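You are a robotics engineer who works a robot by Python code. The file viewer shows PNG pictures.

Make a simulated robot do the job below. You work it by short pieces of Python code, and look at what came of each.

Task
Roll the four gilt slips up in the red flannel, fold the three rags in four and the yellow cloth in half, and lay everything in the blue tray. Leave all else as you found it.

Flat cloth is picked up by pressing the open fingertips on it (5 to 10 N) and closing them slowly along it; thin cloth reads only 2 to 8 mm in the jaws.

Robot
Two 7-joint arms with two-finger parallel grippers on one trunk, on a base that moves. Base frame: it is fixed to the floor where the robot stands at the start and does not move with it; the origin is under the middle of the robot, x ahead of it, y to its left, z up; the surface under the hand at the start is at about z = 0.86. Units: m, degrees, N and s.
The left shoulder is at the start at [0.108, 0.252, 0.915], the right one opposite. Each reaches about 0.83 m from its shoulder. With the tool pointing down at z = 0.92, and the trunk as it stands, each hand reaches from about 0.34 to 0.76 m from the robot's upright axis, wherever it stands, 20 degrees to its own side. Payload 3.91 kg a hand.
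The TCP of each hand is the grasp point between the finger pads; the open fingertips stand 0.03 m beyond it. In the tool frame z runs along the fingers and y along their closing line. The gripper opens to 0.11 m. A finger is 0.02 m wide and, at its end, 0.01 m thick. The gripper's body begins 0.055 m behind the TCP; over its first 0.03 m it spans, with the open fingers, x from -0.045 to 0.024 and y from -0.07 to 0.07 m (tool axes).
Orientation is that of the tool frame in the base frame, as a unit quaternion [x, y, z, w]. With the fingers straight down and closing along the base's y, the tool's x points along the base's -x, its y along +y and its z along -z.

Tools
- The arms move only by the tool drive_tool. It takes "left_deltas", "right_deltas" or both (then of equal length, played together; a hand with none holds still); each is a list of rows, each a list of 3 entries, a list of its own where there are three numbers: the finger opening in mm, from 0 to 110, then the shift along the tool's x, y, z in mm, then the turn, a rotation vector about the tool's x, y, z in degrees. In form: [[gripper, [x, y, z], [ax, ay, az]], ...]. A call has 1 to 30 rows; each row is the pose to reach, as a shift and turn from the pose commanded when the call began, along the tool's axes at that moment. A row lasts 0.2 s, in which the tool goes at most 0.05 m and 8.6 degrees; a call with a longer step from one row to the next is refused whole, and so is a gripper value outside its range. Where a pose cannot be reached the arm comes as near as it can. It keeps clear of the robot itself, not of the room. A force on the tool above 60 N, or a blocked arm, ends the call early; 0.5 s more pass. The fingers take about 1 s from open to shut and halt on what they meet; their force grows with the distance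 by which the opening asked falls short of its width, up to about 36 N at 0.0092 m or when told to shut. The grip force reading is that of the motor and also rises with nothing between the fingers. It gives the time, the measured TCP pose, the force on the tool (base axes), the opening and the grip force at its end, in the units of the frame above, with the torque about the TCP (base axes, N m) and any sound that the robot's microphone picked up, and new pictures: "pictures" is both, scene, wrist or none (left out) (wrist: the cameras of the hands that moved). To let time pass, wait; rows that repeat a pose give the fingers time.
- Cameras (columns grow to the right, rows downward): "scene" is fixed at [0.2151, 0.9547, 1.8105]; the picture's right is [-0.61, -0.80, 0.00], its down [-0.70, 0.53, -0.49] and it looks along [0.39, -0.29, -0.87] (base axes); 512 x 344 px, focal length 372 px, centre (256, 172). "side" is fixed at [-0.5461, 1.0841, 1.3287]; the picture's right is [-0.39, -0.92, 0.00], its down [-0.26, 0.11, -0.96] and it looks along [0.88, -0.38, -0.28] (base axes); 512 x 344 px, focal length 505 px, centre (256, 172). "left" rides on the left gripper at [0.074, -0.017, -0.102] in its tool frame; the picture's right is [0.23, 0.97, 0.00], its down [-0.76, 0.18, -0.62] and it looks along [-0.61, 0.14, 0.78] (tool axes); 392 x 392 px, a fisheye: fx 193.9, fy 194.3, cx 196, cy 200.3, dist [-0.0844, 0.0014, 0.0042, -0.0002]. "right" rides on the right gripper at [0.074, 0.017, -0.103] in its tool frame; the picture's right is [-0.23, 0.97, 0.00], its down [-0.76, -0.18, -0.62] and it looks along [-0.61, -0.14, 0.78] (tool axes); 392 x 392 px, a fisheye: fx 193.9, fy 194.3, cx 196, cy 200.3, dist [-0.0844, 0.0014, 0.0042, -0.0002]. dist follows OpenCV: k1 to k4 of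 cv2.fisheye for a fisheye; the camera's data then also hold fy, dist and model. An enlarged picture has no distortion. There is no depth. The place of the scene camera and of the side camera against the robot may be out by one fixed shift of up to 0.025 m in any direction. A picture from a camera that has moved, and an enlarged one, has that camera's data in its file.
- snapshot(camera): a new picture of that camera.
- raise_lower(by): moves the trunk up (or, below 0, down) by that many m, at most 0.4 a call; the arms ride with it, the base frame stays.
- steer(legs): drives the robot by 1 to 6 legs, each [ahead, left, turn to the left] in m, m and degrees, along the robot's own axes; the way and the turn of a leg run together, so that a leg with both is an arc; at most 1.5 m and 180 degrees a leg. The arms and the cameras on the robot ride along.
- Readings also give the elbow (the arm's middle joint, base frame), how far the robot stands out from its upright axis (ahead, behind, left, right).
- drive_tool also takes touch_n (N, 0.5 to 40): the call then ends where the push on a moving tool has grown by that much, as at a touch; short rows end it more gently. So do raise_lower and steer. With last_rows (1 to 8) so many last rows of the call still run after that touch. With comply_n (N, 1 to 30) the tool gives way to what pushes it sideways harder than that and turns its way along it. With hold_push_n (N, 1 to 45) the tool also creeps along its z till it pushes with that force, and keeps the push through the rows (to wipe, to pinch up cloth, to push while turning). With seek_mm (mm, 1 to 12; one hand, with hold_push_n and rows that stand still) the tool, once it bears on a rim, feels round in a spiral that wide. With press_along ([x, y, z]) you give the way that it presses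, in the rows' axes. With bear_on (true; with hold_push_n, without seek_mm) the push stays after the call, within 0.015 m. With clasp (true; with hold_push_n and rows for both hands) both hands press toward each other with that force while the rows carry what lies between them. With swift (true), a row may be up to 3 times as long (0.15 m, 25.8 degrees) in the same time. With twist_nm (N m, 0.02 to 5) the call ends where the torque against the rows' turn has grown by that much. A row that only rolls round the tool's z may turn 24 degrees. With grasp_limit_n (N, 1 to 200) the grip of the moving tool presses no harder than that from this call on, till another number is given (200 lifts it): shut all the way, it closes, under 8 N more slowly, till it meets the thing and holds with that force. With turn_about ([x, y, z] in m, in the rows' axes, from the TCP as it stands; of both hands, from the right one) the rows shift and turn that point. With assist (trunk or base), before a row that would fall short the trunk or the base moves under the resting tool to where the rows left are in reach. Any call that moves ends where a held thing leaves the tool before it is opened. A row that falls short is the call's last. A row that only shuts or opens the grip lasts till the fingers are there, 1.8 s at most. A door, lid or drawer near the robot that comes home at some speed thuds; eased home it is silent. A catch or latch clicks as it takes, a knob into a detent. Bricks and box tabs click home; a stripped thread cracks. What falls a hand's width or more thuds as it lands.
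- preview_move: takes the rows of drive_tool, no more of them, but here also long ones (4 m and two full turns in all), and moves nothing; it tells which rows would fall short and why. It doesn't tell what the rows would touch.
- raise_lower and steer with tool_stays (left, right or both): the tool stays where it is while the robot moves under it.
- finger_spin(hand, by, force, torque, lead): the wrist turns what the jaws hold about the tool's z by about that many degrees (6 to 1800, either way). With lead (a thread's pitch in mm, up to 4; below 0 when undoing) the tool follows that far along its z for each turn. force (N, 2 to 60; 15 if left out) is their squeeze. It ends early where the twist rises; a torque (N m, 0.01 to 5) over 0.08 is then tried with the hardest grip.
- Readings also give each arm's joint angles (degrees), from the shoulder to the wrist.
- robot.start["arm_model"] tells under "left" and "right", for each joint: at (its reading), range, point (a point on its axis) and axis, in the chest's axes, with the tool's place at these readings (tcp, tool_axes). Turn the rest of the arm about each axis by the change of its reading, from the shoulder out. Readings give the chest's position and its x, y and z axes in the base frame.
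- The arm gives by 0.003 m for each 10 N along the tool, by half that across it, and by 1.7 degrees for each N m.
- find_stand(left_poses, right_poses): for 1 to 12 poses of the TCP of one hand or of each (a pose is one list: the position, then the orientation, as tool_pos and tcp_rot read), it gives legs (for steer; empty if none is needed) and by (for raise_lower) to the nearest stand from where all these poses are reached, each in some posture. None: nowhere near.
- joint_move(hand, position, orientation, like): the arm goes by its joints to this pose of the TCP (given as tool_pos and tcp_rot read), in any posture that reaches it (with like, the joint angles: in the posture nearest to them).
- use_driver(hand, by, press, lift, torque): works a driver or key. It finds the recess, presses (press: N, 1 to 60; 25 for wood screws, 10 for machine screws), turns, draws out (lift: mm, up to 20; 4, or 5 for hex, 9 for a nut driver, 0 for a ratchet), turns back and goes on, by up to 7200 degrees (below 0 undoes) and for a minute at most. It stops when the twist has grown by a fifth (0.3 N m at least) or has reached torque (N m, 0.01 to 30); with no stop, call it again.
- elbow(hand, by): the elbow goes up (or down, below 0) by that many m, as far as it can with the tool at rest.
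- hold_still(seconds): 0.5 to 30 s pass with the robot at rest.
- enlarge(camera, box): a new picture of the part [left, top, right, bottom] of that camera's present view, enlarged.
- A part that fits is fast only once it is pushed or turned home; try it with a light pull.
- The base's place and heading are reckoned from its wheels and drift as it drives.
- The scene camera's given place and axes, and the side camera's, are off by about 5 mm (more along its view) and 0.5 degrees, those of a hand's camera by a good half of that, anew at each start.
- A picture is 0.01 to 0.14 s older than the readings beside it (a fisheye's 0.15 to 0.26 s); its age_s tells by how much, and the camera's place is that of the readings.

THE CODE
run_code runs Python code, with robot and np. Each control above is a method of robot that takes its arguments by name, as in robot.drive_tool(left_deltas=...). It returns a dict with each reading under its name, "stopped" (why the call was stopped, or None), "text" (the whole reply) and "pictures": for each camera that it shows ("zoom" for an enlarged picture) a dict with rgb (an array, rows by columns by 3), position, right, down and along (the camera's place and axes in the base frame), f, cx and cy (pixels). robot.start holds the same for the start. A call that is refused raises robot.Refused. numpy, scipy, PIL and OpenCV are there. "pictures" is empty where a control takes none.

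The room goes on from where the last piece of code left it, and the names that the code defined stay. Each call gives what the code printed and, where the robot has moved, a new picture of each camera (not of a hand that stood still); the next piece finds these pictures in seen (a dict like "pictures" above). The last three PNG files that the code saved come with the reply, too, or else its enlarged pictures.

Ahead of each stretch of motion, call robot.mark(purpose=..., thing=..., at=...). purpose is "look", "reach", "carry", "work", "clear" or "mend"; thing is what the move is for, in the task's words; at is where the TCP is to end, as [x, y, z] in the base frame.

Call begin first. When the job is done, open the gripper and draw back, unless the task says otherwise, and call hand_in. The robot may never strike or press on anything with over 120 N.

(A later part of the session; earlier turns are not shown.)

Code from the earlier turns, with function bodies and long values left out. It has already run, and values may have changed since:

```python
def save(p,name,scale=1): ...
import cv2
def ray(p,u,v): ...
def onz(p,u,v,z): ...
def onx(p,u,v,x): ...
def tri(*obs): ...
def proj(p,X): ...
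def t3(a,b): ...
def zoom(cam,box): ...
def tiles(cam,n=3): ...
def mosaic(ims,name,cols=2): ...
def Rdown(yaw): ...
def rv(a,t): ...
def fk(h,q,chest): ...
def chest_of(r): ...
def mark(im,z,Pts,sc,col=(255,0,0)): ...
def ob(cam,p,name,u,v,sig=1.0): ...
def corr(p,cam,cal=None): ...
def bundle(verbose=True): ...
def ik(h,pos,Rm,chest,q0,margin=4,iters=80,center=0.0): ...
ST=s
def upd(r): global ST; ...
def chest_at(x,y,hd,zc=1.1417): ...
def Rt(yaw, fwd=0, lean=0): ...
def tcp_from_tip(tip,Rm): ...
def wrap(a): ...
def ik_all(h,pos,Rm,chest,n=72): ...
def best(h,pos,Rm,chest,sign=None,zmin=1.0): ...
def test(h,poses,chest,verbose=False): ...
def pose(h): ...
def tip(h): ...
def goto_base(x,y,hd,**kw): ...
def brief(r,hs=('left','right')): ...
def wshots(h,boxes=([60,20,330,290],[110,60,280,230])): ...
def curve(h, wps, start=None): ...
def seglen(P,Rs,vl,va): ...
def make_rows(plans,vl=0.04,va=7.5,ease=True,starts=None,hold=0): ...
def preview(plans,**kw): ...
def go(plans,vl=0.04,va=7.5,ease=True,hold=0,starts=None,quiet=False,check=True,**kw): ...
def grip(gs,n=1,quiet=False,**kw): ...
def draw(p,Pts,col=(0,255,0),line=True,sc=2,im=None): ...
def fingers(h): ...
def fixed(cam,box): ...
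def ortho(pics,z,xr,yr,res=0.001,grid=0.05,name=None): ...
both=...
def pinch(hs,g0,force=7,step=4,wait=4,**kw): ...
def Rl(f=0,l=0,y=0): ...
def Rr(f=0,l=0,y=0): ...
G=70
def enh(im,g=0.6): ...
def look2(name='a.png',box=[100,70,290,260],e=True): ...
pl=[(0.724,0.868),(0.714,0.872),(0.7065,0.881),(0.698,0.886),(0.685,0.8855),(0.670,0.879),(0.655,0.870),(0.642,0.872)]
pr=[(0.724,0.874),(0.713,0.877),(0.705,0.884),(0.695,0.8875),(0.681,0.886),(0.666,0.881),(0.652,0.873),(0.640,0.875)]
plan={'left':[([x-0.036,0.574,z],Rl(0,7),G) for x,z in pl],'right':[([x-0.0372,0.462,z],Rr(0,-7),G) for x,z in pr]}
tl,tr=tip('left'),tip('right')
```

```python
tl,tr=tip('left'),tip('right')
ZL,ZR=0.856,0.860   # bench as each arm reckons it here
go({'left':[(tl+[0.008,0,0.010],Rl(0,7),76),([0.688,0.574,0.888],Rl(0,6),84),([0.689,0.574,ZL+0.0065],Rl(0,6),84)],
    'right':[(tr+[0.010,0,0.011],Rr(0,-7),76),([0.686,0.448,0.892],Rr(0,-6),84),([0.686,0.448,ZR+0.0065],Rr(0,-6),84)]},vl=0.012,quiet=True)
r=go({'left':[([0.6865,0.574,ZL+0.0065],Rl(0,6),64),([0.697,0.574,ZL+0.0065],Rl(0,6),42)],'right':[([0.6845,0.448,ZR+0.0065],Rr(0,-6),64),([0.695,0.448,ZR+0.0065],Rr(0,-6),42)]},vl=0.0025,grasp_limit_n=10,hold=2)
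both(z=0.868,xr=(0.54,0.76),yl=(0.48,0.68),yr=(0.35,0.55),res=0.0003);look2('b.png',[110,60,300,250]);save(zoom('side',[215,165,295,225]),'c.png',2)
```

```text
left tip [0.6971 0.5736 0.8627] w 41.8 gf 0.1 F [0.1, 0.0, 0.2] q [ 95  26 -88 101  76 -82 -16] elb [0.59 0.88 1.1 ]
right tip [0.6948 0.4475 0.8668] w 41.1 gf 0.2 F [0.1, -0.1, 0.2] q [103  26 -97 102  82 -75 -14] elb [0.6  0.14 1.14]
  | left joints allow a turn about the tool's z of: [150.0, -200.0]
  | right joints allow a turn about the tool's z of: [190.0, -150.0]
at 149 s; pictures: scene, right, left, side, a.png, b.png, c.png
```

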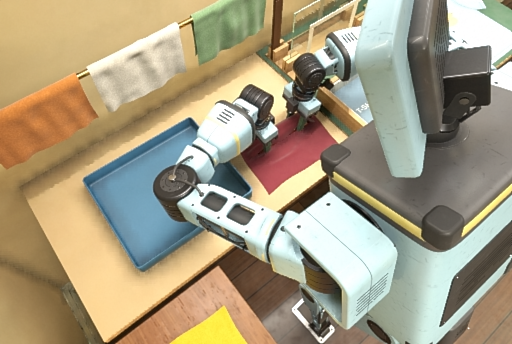

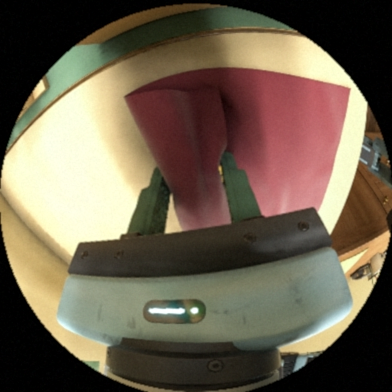

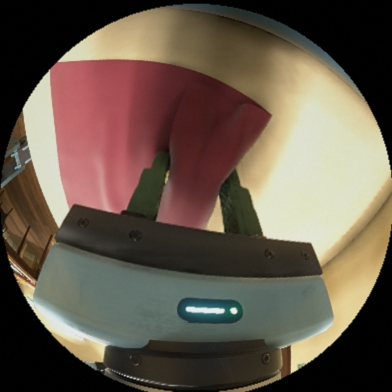

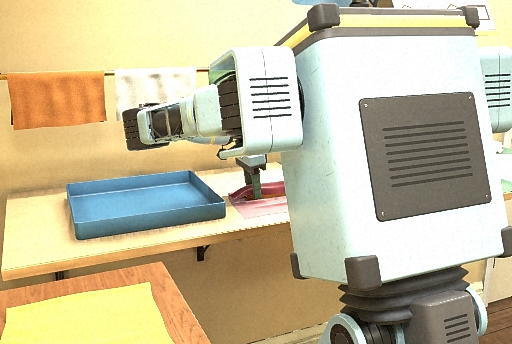

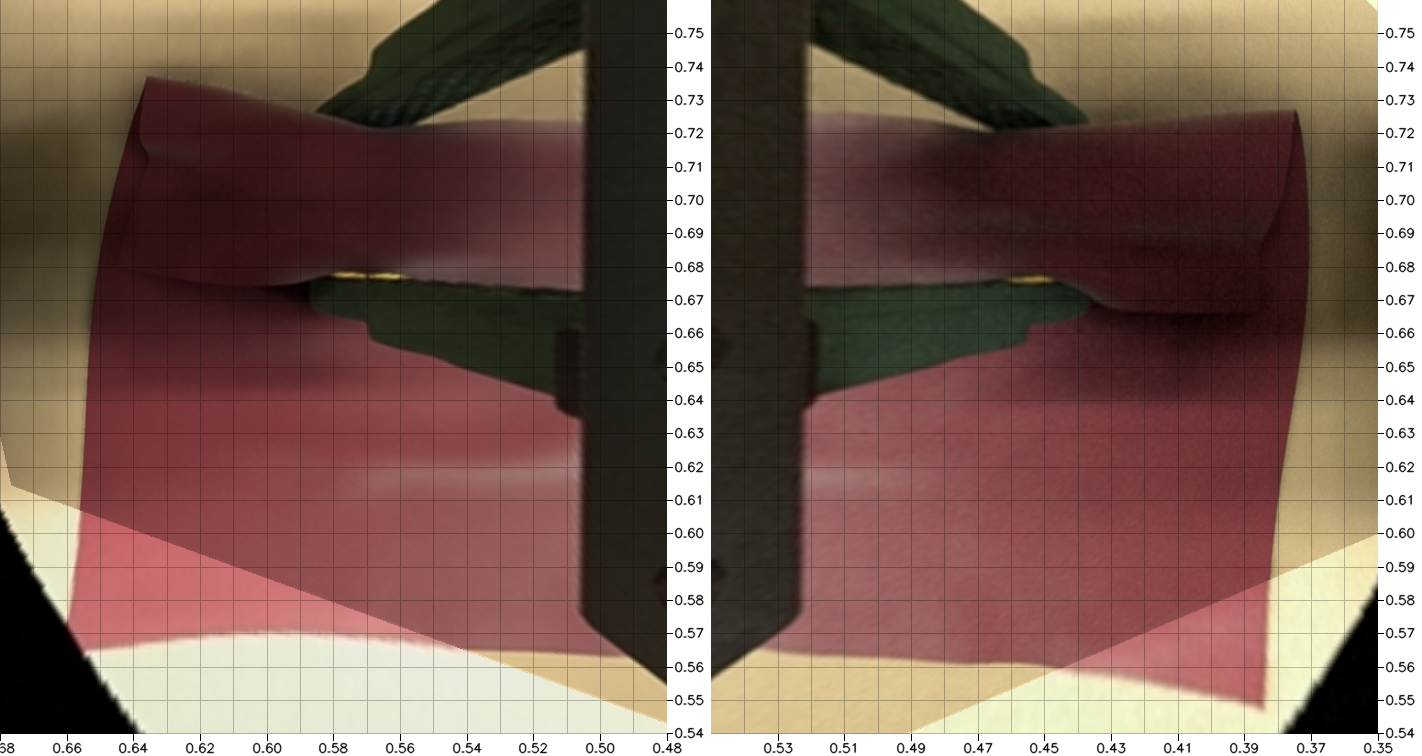

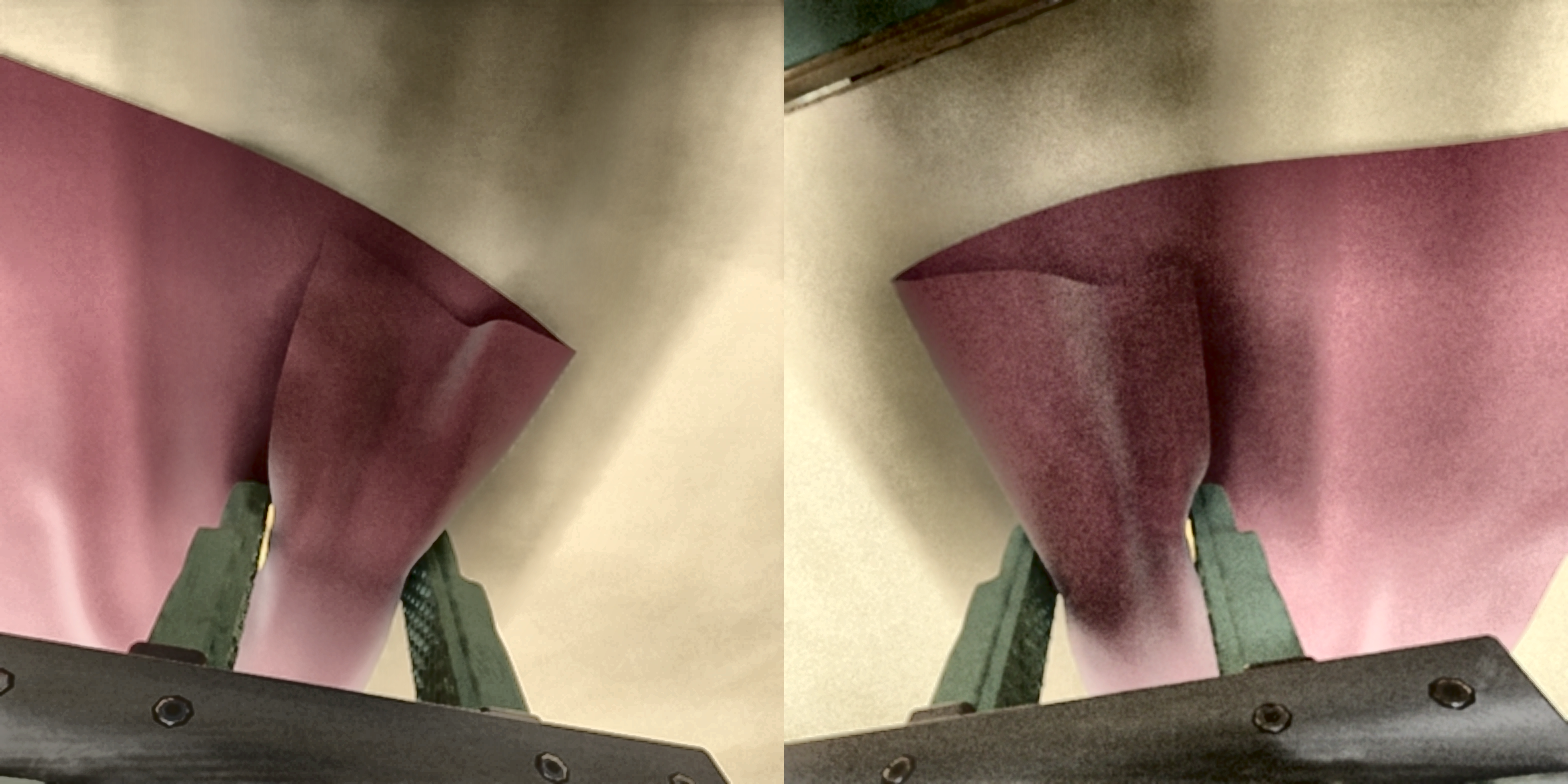

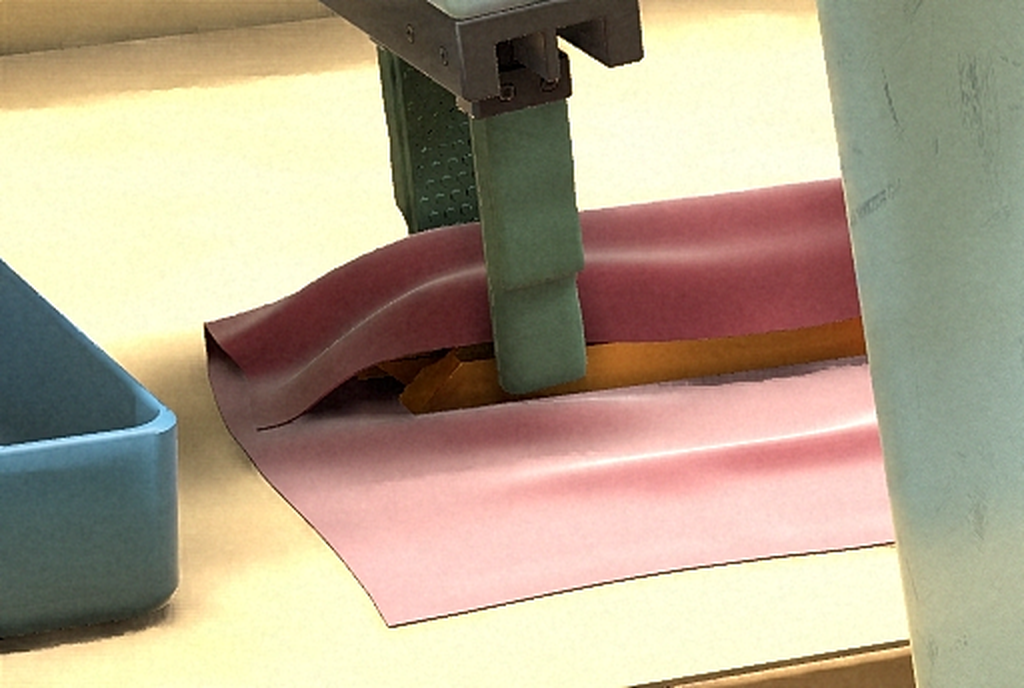

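```python
r=go({'left':[([0.7025,0.574,ZL+0.0065],Rl(0,6),27)],'right':[([0.7005,0.448,ZR+0.0065],Rr(0,-6),27)]},vl=0.0012,grasp_limit_n=10,hold=2)
look2('b.png',[110,60,300,250]);save(zoom('side',[215,165,295,225]),'c.png',2);save(zoom('scene',[235,90,335,180]),'a.png',2)
```

```text
left tip [0.7018 0.5744 0.8628] w 31.8 gf 8.8 F [-0.7, 0.4, 0.6] q [ 95  26 -88 100  77 -82 -17] elb [0.59 0.88 1.1 ]
right tip [0.7009 0.4484 0.8664] w 32.2 gf 7.9 F [0.6, -0.6, 0.6] q [103  26 -97 100  82 -75 -14] elb [0.6  0.14 1.14]
  | left joints allow a turn about the tool's z of: [150.0, -200.0]
  | right joints allow a turn about the tool's z of: [190.0, -150.0]
at 154 s; pictures: scene, right, left, side, b.png, c.png, a.png
```

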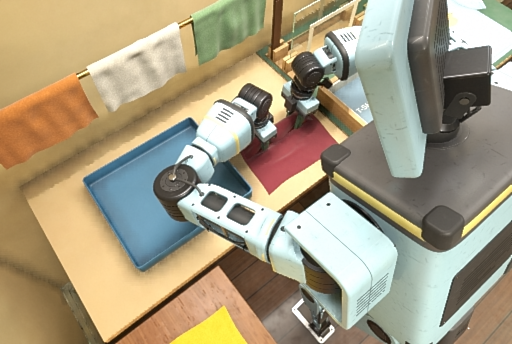

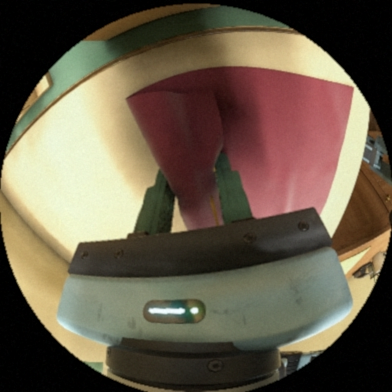

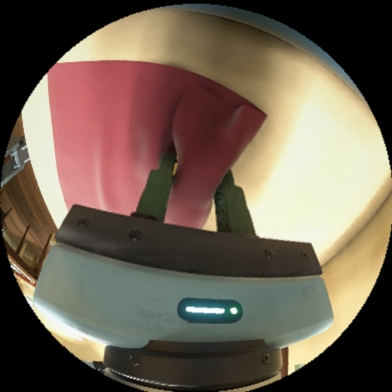

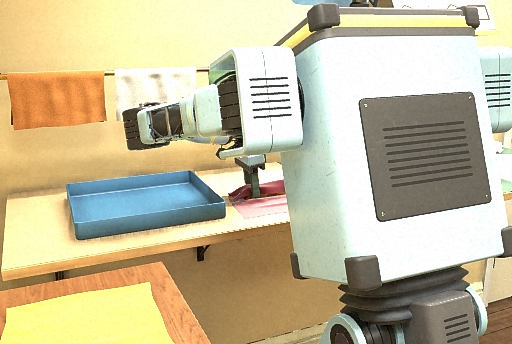

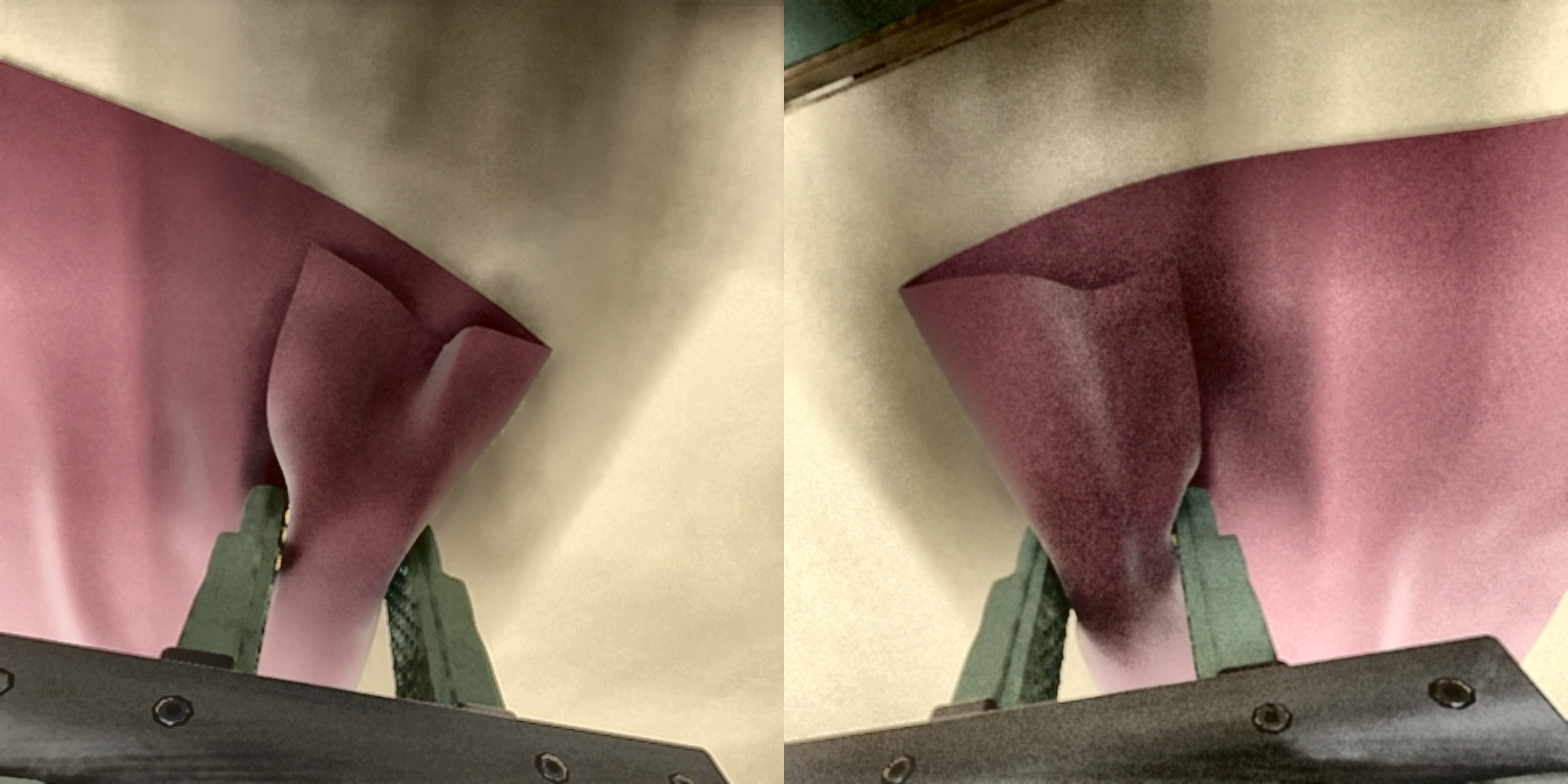

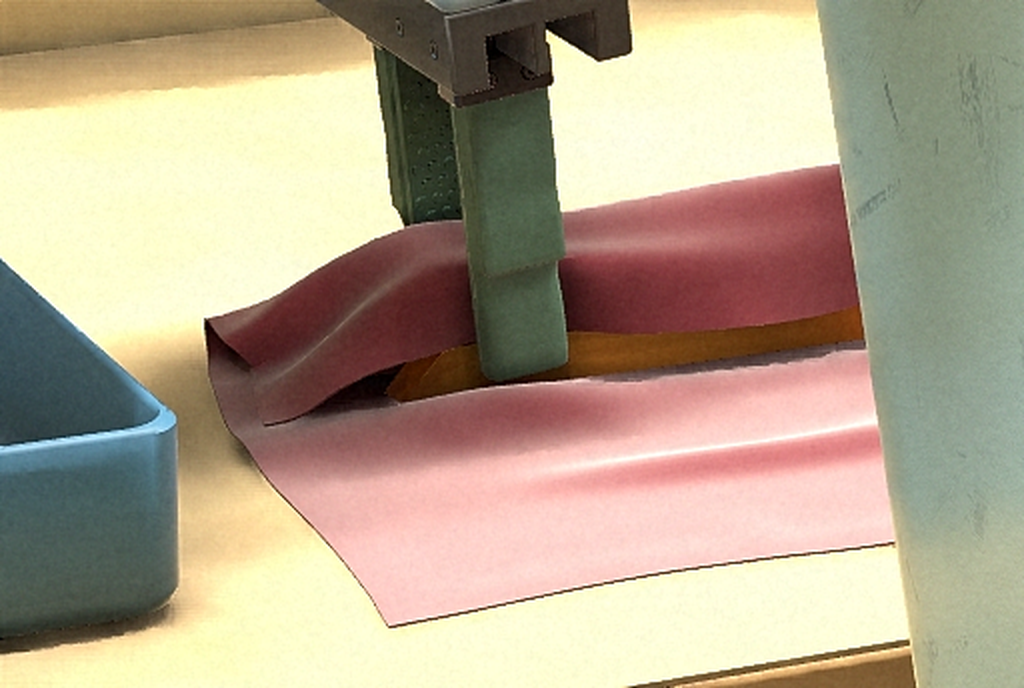

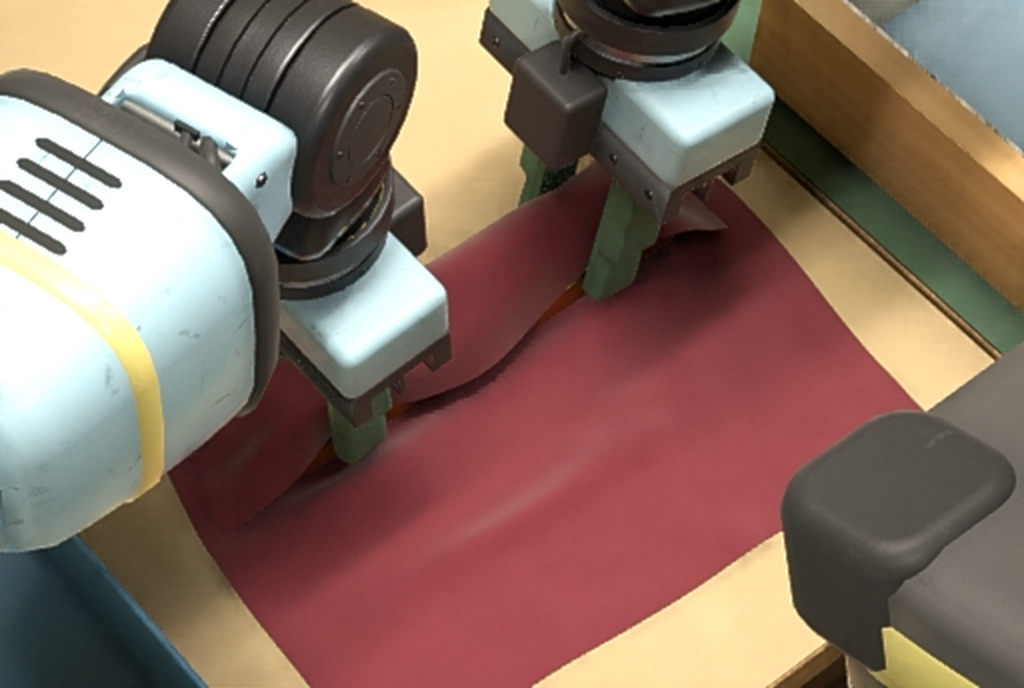

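```python
robot.mark(purpose='work',thing='roll of flannel and slips',at=[0.675,0.51,0.90])
def rollwp(h,y,zb,th,xc,lean,g,half=0.0265,back=0.009,clr=0.006):
    Rm=(Rl if h=='left' else Rr)(th,lean);z=zb+clr+half*abs(np.sin(np.radians(th)))
    return ([xc+back*np.sin(np.radians(th)),y,z],Rm,g)
ths=[15,30,45,58]
plan={'left':[rollwp('left',0.5744,ZL,t,0.702-0.008*t/58,6,27) for t in ths],'right':[rollwp('right',0.4484,ZR,t,0.701-0.008*t/58,-6,27) for t in ths]}
if 'every row' in preview(plan,va=5):
    r=go(plan,va=5,vl=0.01)
    look2('b.png',[110,60,300,250]);save(zoom('side',[215,160,295,225]),'c.png',2);save(zoom('scene',[235,90,335,180]),'a.png',2)
```

```text
preview 13 rows: every row is in reach
left tip [0.7023 0.574  0.8842] w 32.2 gf 9.6 F [0.7, -0.5, 0.0] q [  89   28 -108  127    0  -92   16] elb [0.57 0.89 1.07]
right tip [0.7006 0.4482 0.8881] w 32.6 gf 9.5 F [0.3, -0.4, 2.5] q [  98   25 -116  128    4  -92   24] elb [0.59 0.14 1.1 ]
  | left joints allow a turn about the tool's z of: [230.0, -240.0]
  | right joints allow a turn about the tool's z of: [240.0, -230.0]
at 157 s; pictures: scene, right, left, side, b.png, c.png, a.png
```

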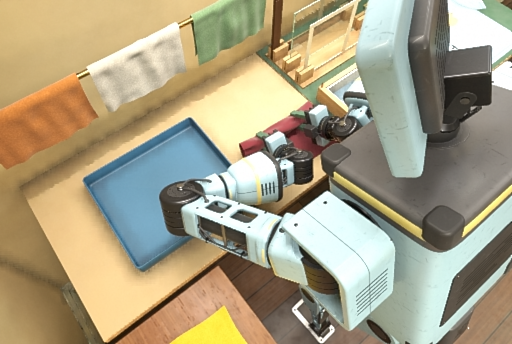

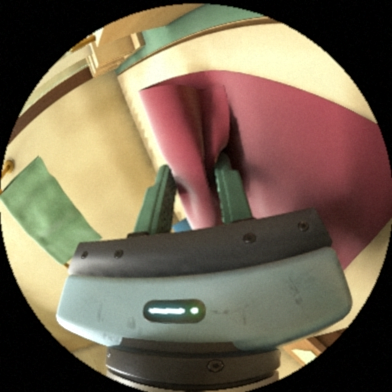

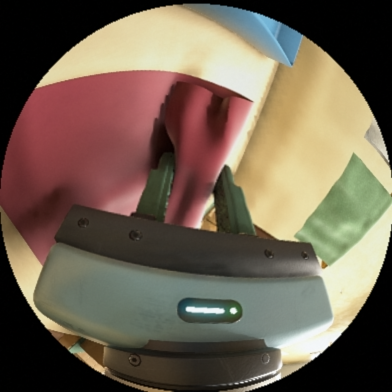

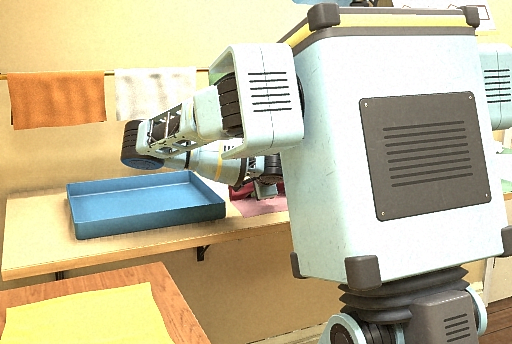

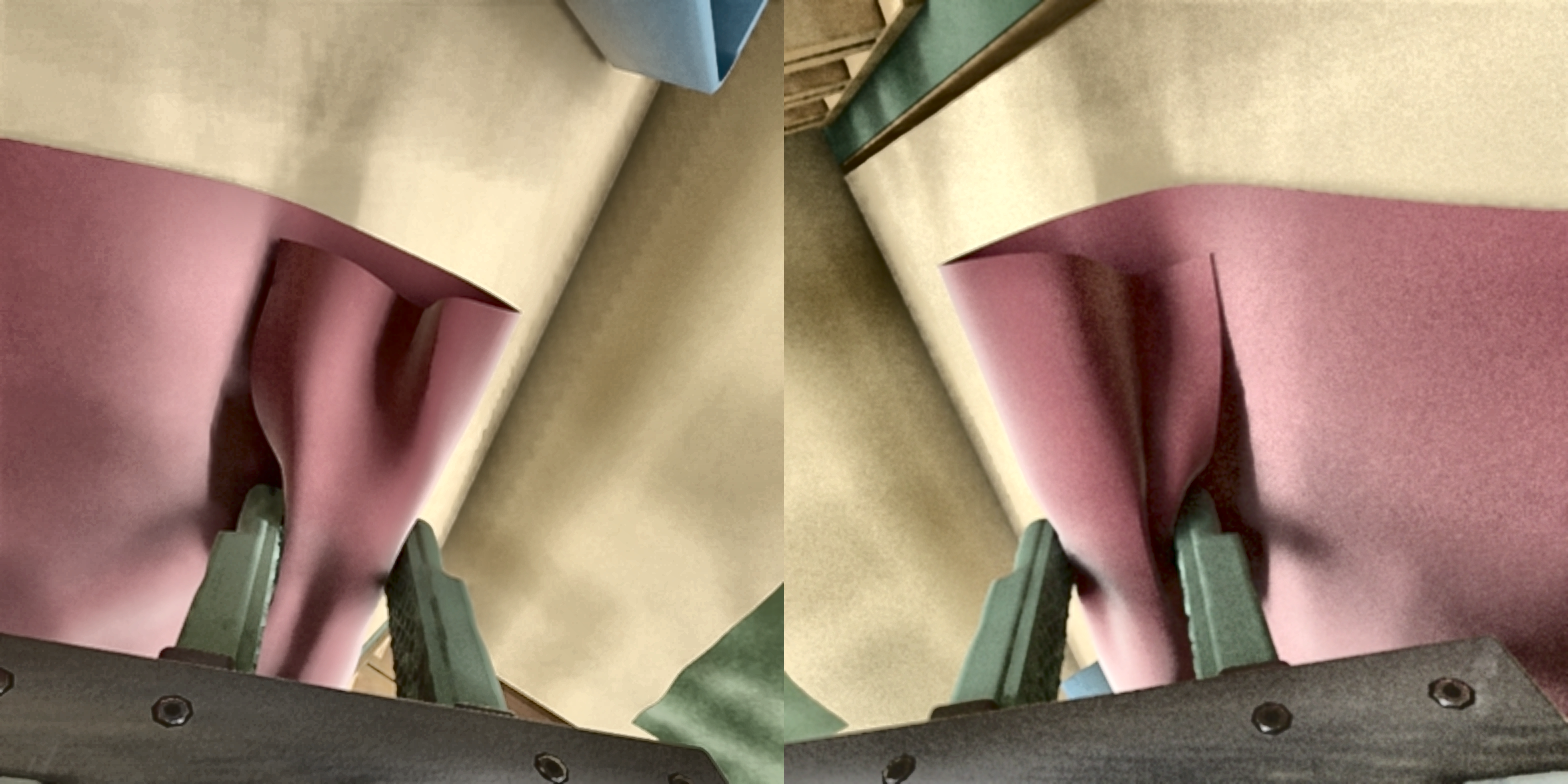

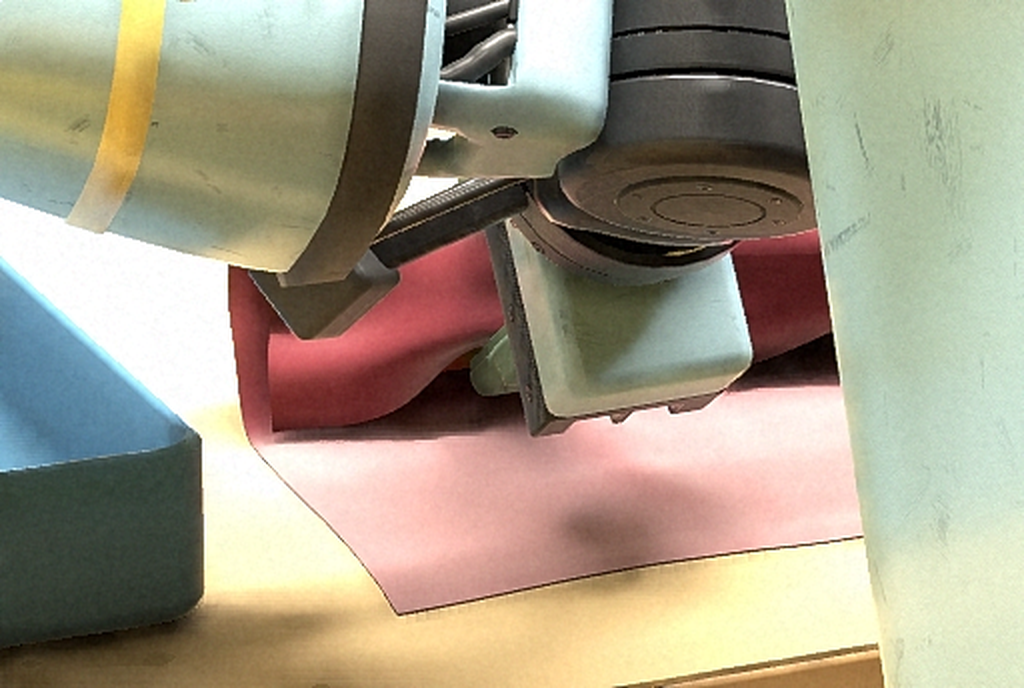

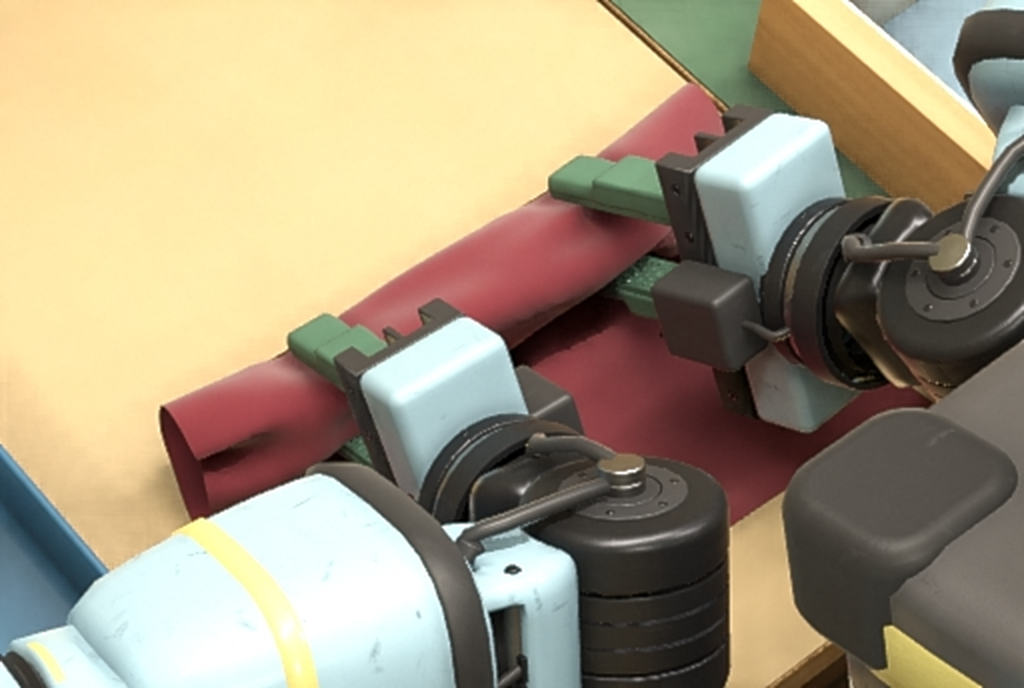

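```python
def RH(h,th,lean=6): return Rl(th,lean) if h=='left' else Rr(th,-lean)
def dvec(th): return np.array([np.sin(np.radians(th)),0,-np.cos(np.radians(th))])
def evec(th): return np.array([np.cos(np.radians(th)),0,np.sin(np.radians(th))])
def leave(h,th0,dw=12,back=0.042):
    t=tip(h);w=ST[h+'_gripper_width']*1000
    return [(t+evec(th0)*dw/2000*0.8,RH(h,th0),w+dw),(t+evec(th0)*(dw/2000+0.002)-dvec(th0)*0.022,RH(h,th0-2),w+dw+2),(t+evec(th0)*0.012-dvec(th0)*back,RH(h,th0-8),w+dw+6)]
def swing(h,c,y,th1,g=56,rad=0.042,past=0.010):
    c=np.array([c[0],y,c[1]])
    return [(c-dvec(15)*rad,RH(h,15),g),(c-dvec(th1+8)*rad*0.8,RH(h,th1+6),g),(c+dvec(th1)*past,RH(h,th1),g)]
grip({'left':27},grasp_limit_n=16,quiet=True)
t=tip('right');cR=(t-0.011*dvec(58))[[0,2]];print(cR)
lv=leave('right',58)
go({'right':lv[:1]},hold=1,quiet=True)
plan={'right':lv[1:]+swing('right',cR,0.440,-32)}
if 'every row' in preview(plan,vl=0.02):
    r=go(plan,vl=0.02);brief(r,['left'])
    look2('b.png',[110,60,300,250]);save(zoom('side',[215,160,295,225]),'c.png',2);save(zoom('scene',[235,90,335,180]),'a.png',2)
```

```text
[0.6914 0.894 ]
preview 16 rows: every row is in reach
right tip [0.6857 0.4392 0.8861] w 55.5 gf 0.1 F [-0.7, 0.1, -0.3] q [ 98  18 -90  73 109 -96 -33] elb [0.6  0.18 1.12]
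  | right joints allow a turn about the tool's z of: [230.0, -140.0]
left tip [0.7026 0.5742 0.8843] w 31.8 gf 13.3 F [1.3, -1.3, 0.3] q [  89   28 -108  127    0  -91   16] elb [0.57 0.89 1.07]
  | right joints allow a turn about the tool's z of: [230.0, -140.0]
at 163 s; pictures: scene, right, side, b.png, c.png, a.png
```

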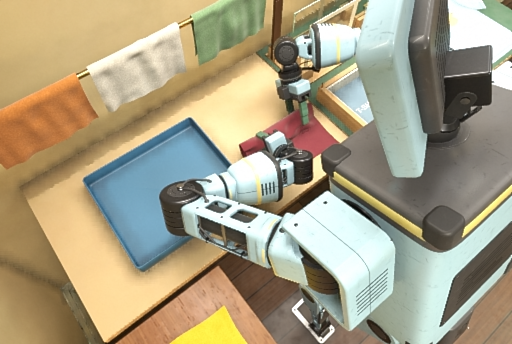

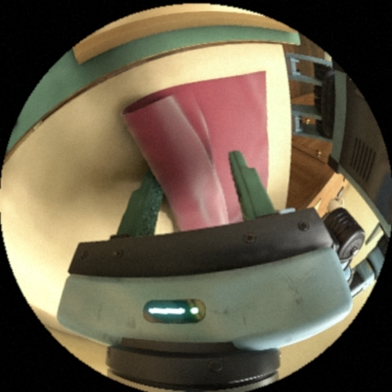

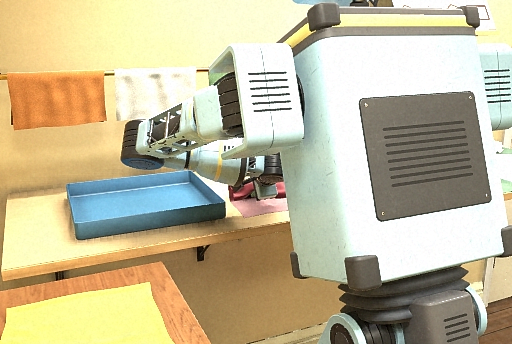

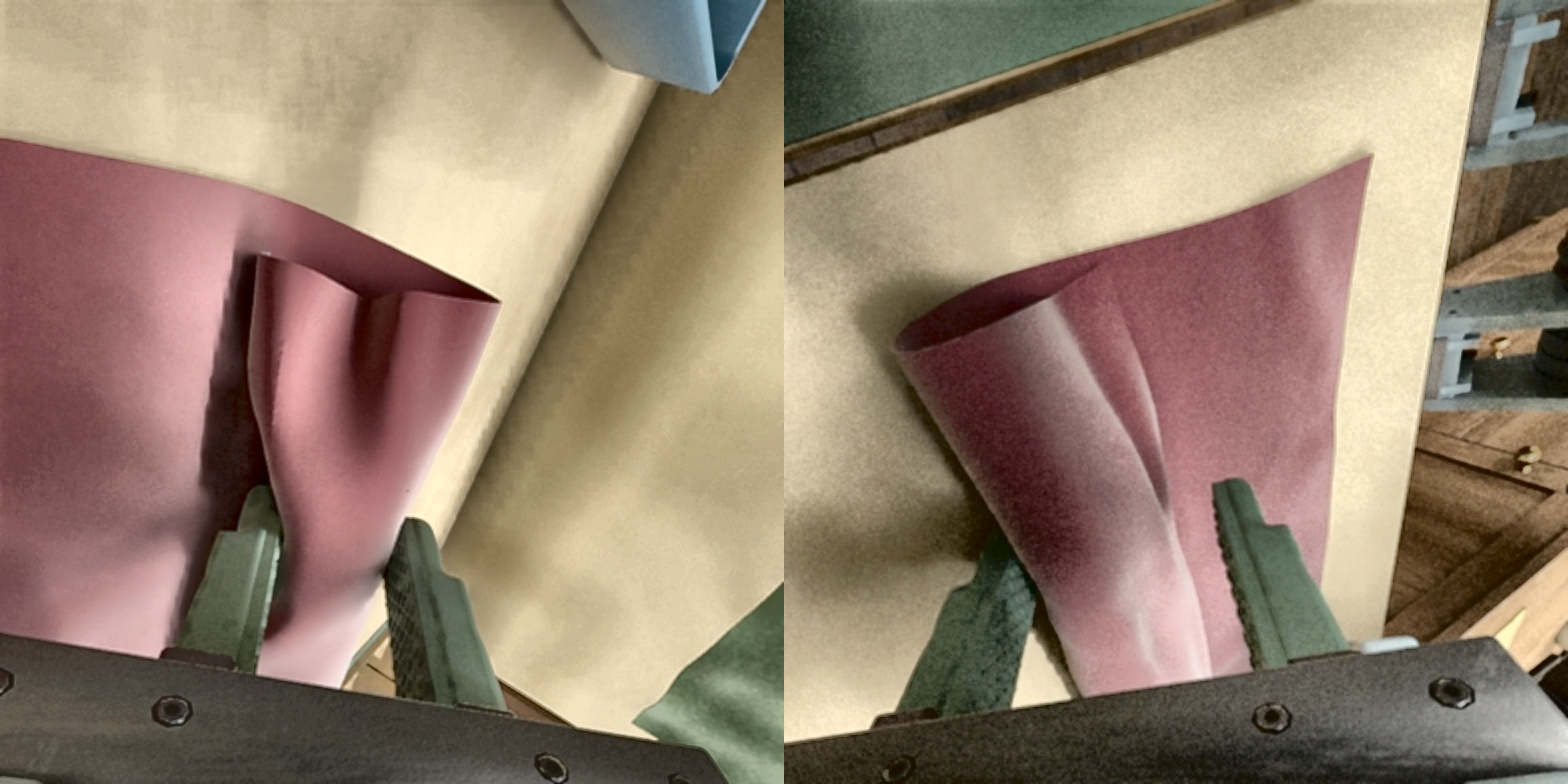

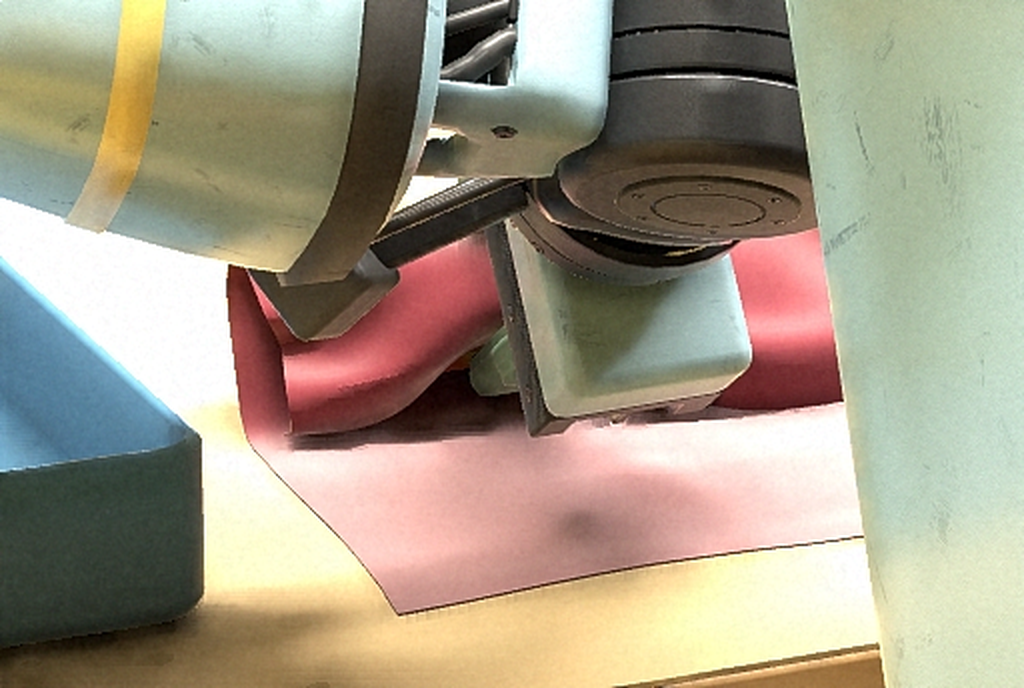

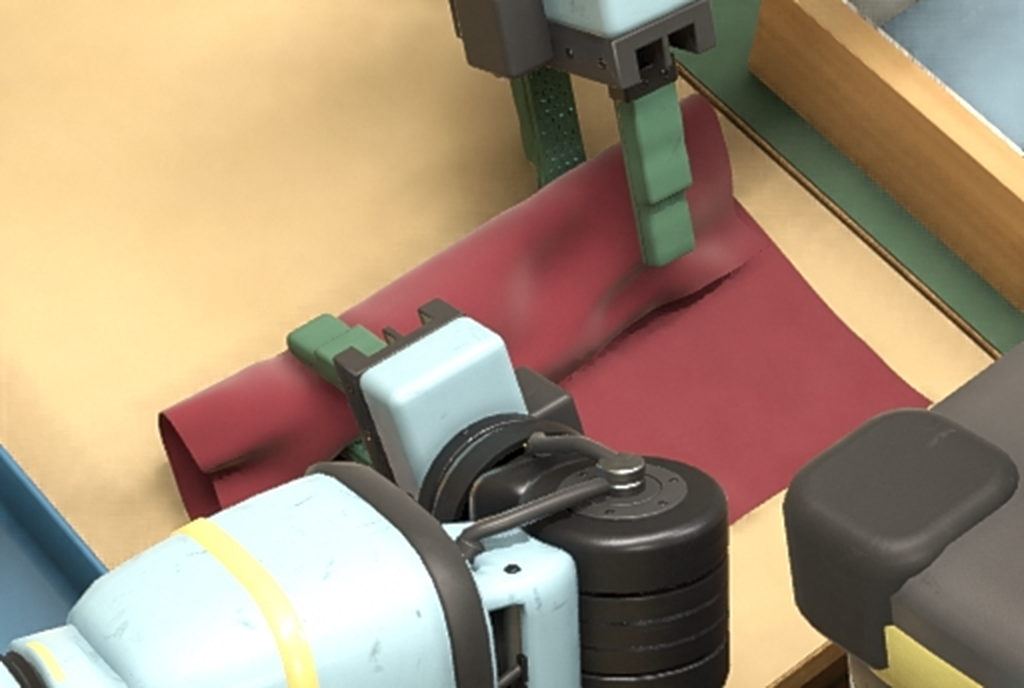

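```python
def redmask(im):
    a=im.astype(np.float32)+4;return ((a[...,0]/a[...,1]>1.45)&(a[...,2]/a[...,1]>0.95))
def section(pics,y,xr=(0.63,0.77),zr=(0.85,0.93),res=0.00025,hs=('left','right')):
    xs=np.arange(xr[0],xr[1],res);zs_=np.arange(zr[1],zr[0],-res);X,Z=np.meshgrid(xs,zs_);P=np.stack([X.ravel(),np.full(X.size,y),Z.ravel()],1);out=[]
    for p in pics:
        uv=proj(p,P).reshape(X.shape+(2,)).astype(np.float32)-0.5
        im=enh(cv2.remap(np.ascontiguousarray(p['rgb']),uv[...,0],uv[...,1],cv2.INTER_CUBIC));ov=im.copy()
        for gx in np.arange(np.ceil(xr[0]*100)/100,xr[1],0.01): c_=int((gx-xr[0])/res);cv2.line(ov,(c_,0),(c_,im.shape[0]),(0,0,0),1)
        for gz in np.arange(np.ceil(zr[0]*100)/100,zr[1],0.01): r_=int((zr[1]-gz)/res);cv2.line(ov,(0,r_),(im.shape[1],r_),(0,0,0),1)
        im=cv2.addWeighted(ov,0.3,im,0.7,0)
        for gx in np.arange(np.ceil(xr[0]*50)/50,xr[1],0.02): cv2.putText(im,'%.2f'%gx,(int((gx-xr[0])/res)-15,im.shape[0]-4),0,0.42,(0,0,255),1,cv2.LINE_AA)
        for gz in np.arange(np.ceil(zr[0]*100)/100,zr[1],0.01): cv2.putText(im,'%.2f'%gz,(2,int((zr[1]-gz)/res)+4),0,0.42,(0,0,255),1,cv2.LINE_AA)
        for h in hs:
            t=tip(h);R=pose(h)[1];w=ST[h+'_gripper_width']/2+0.0015
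            if abs(t[1]-y)<0.03:
                for sg in(1,-1):
                    Q=np.array([t+R@[0,sg*a,b] for a,b in[(w,-0.04),(w,0),(w+0.01,0),(w+0.01,-0.04)]])
                    cv2.polylines(im,[np.stack([(Q[:,0]-xr[0])/res,(zr[1]-Q[:,2])/res],1).astype(np.int32)],False,(0,255,0),1,cv2.LINE_AA)
        out.append(im)
    return out
pr_=corr(zoom('right',[110,60,300,250]),'right');ps_=fixed('scene',[235,90,335,180]);pl_=corr(zoom('left',[110,60,300,250]),'left')
mosaic(section([pr_,ps_],0.425)+section([pr_,ps_],0.46)+section([pl_,ps_],0.59),'a.png')
```

```text
at 163 s; pictures: a.png
```

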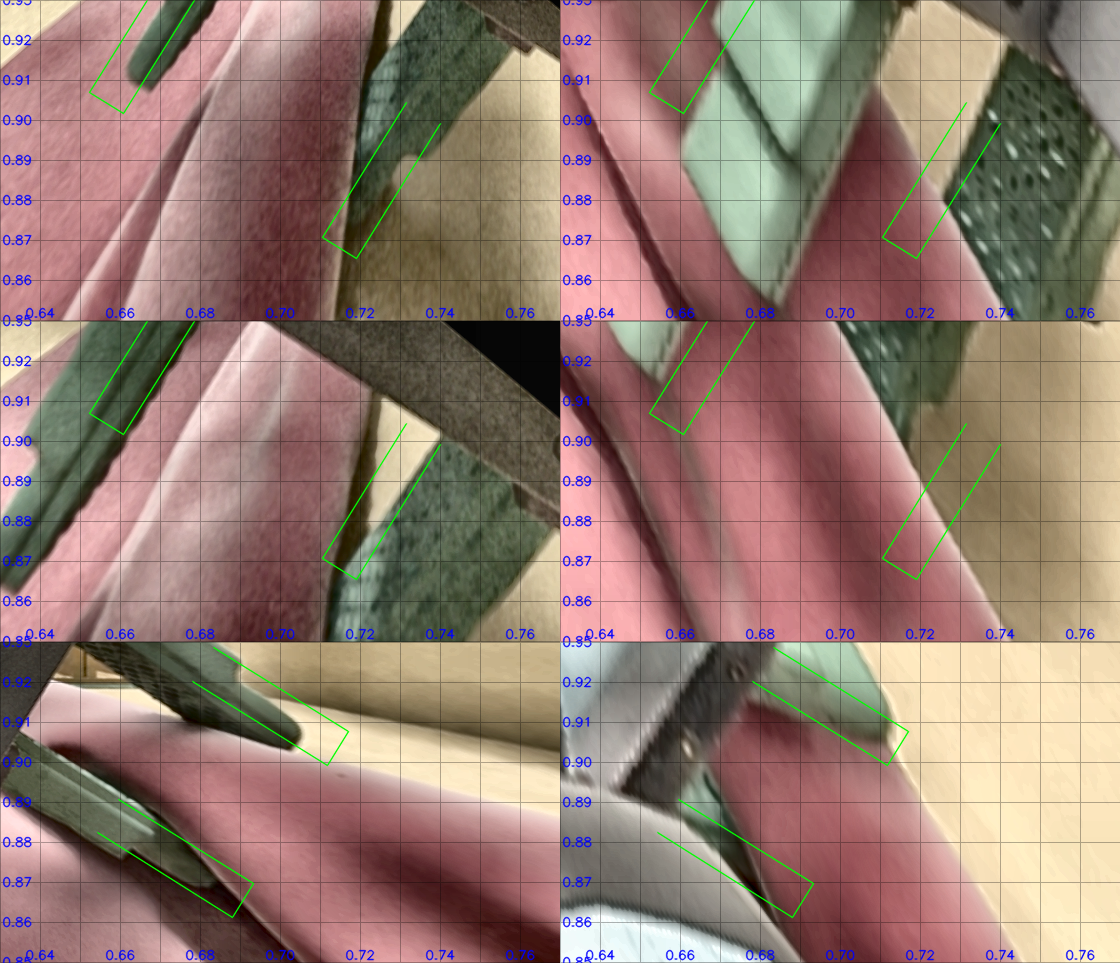

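```python
go({'right':[([0.690,0.440,0.884],RH('right',-22),66),([0.690,0.440,0.8745],RH('right',-13),66)]},vl=0.01,va=5,quiet=True)
r=go({'right':[([0.690,0.440,0.8715],RH('right',-14),48),([0.690,0.440,0.8705],RH('right',-15),28)]},vl=0.001,grasp_limit_n=12,hold=2);brief(r,['left'])
look2('b.png',[110,60,300,250]);save(zoom('scene',[235,90,335,180]),'a.png',2)
```

```text
right tip [0.6895 0.4406 0.8711] w 37.4 gf 1.0 F [-0.8, -0.2, 0.6] q [100  24 -92  90  96 -84 -25] elb [0.6  0.15 1.12]
  | right joints allow a turn about the tool's z of: [200.0, -140.0]
left tip [0.702  0.5742 0.8834] w 31.8 gf 13.9 F [1.4, -1.0, 0.3] q [  90   28 -108  127    0  -92   16] elb [0.57 0.89 1.07]
  | right joints allow a turn about the tool's z of: [200.0, -140.0]
at 166 s; pictures: scene, right, side, b.png, a.png
```

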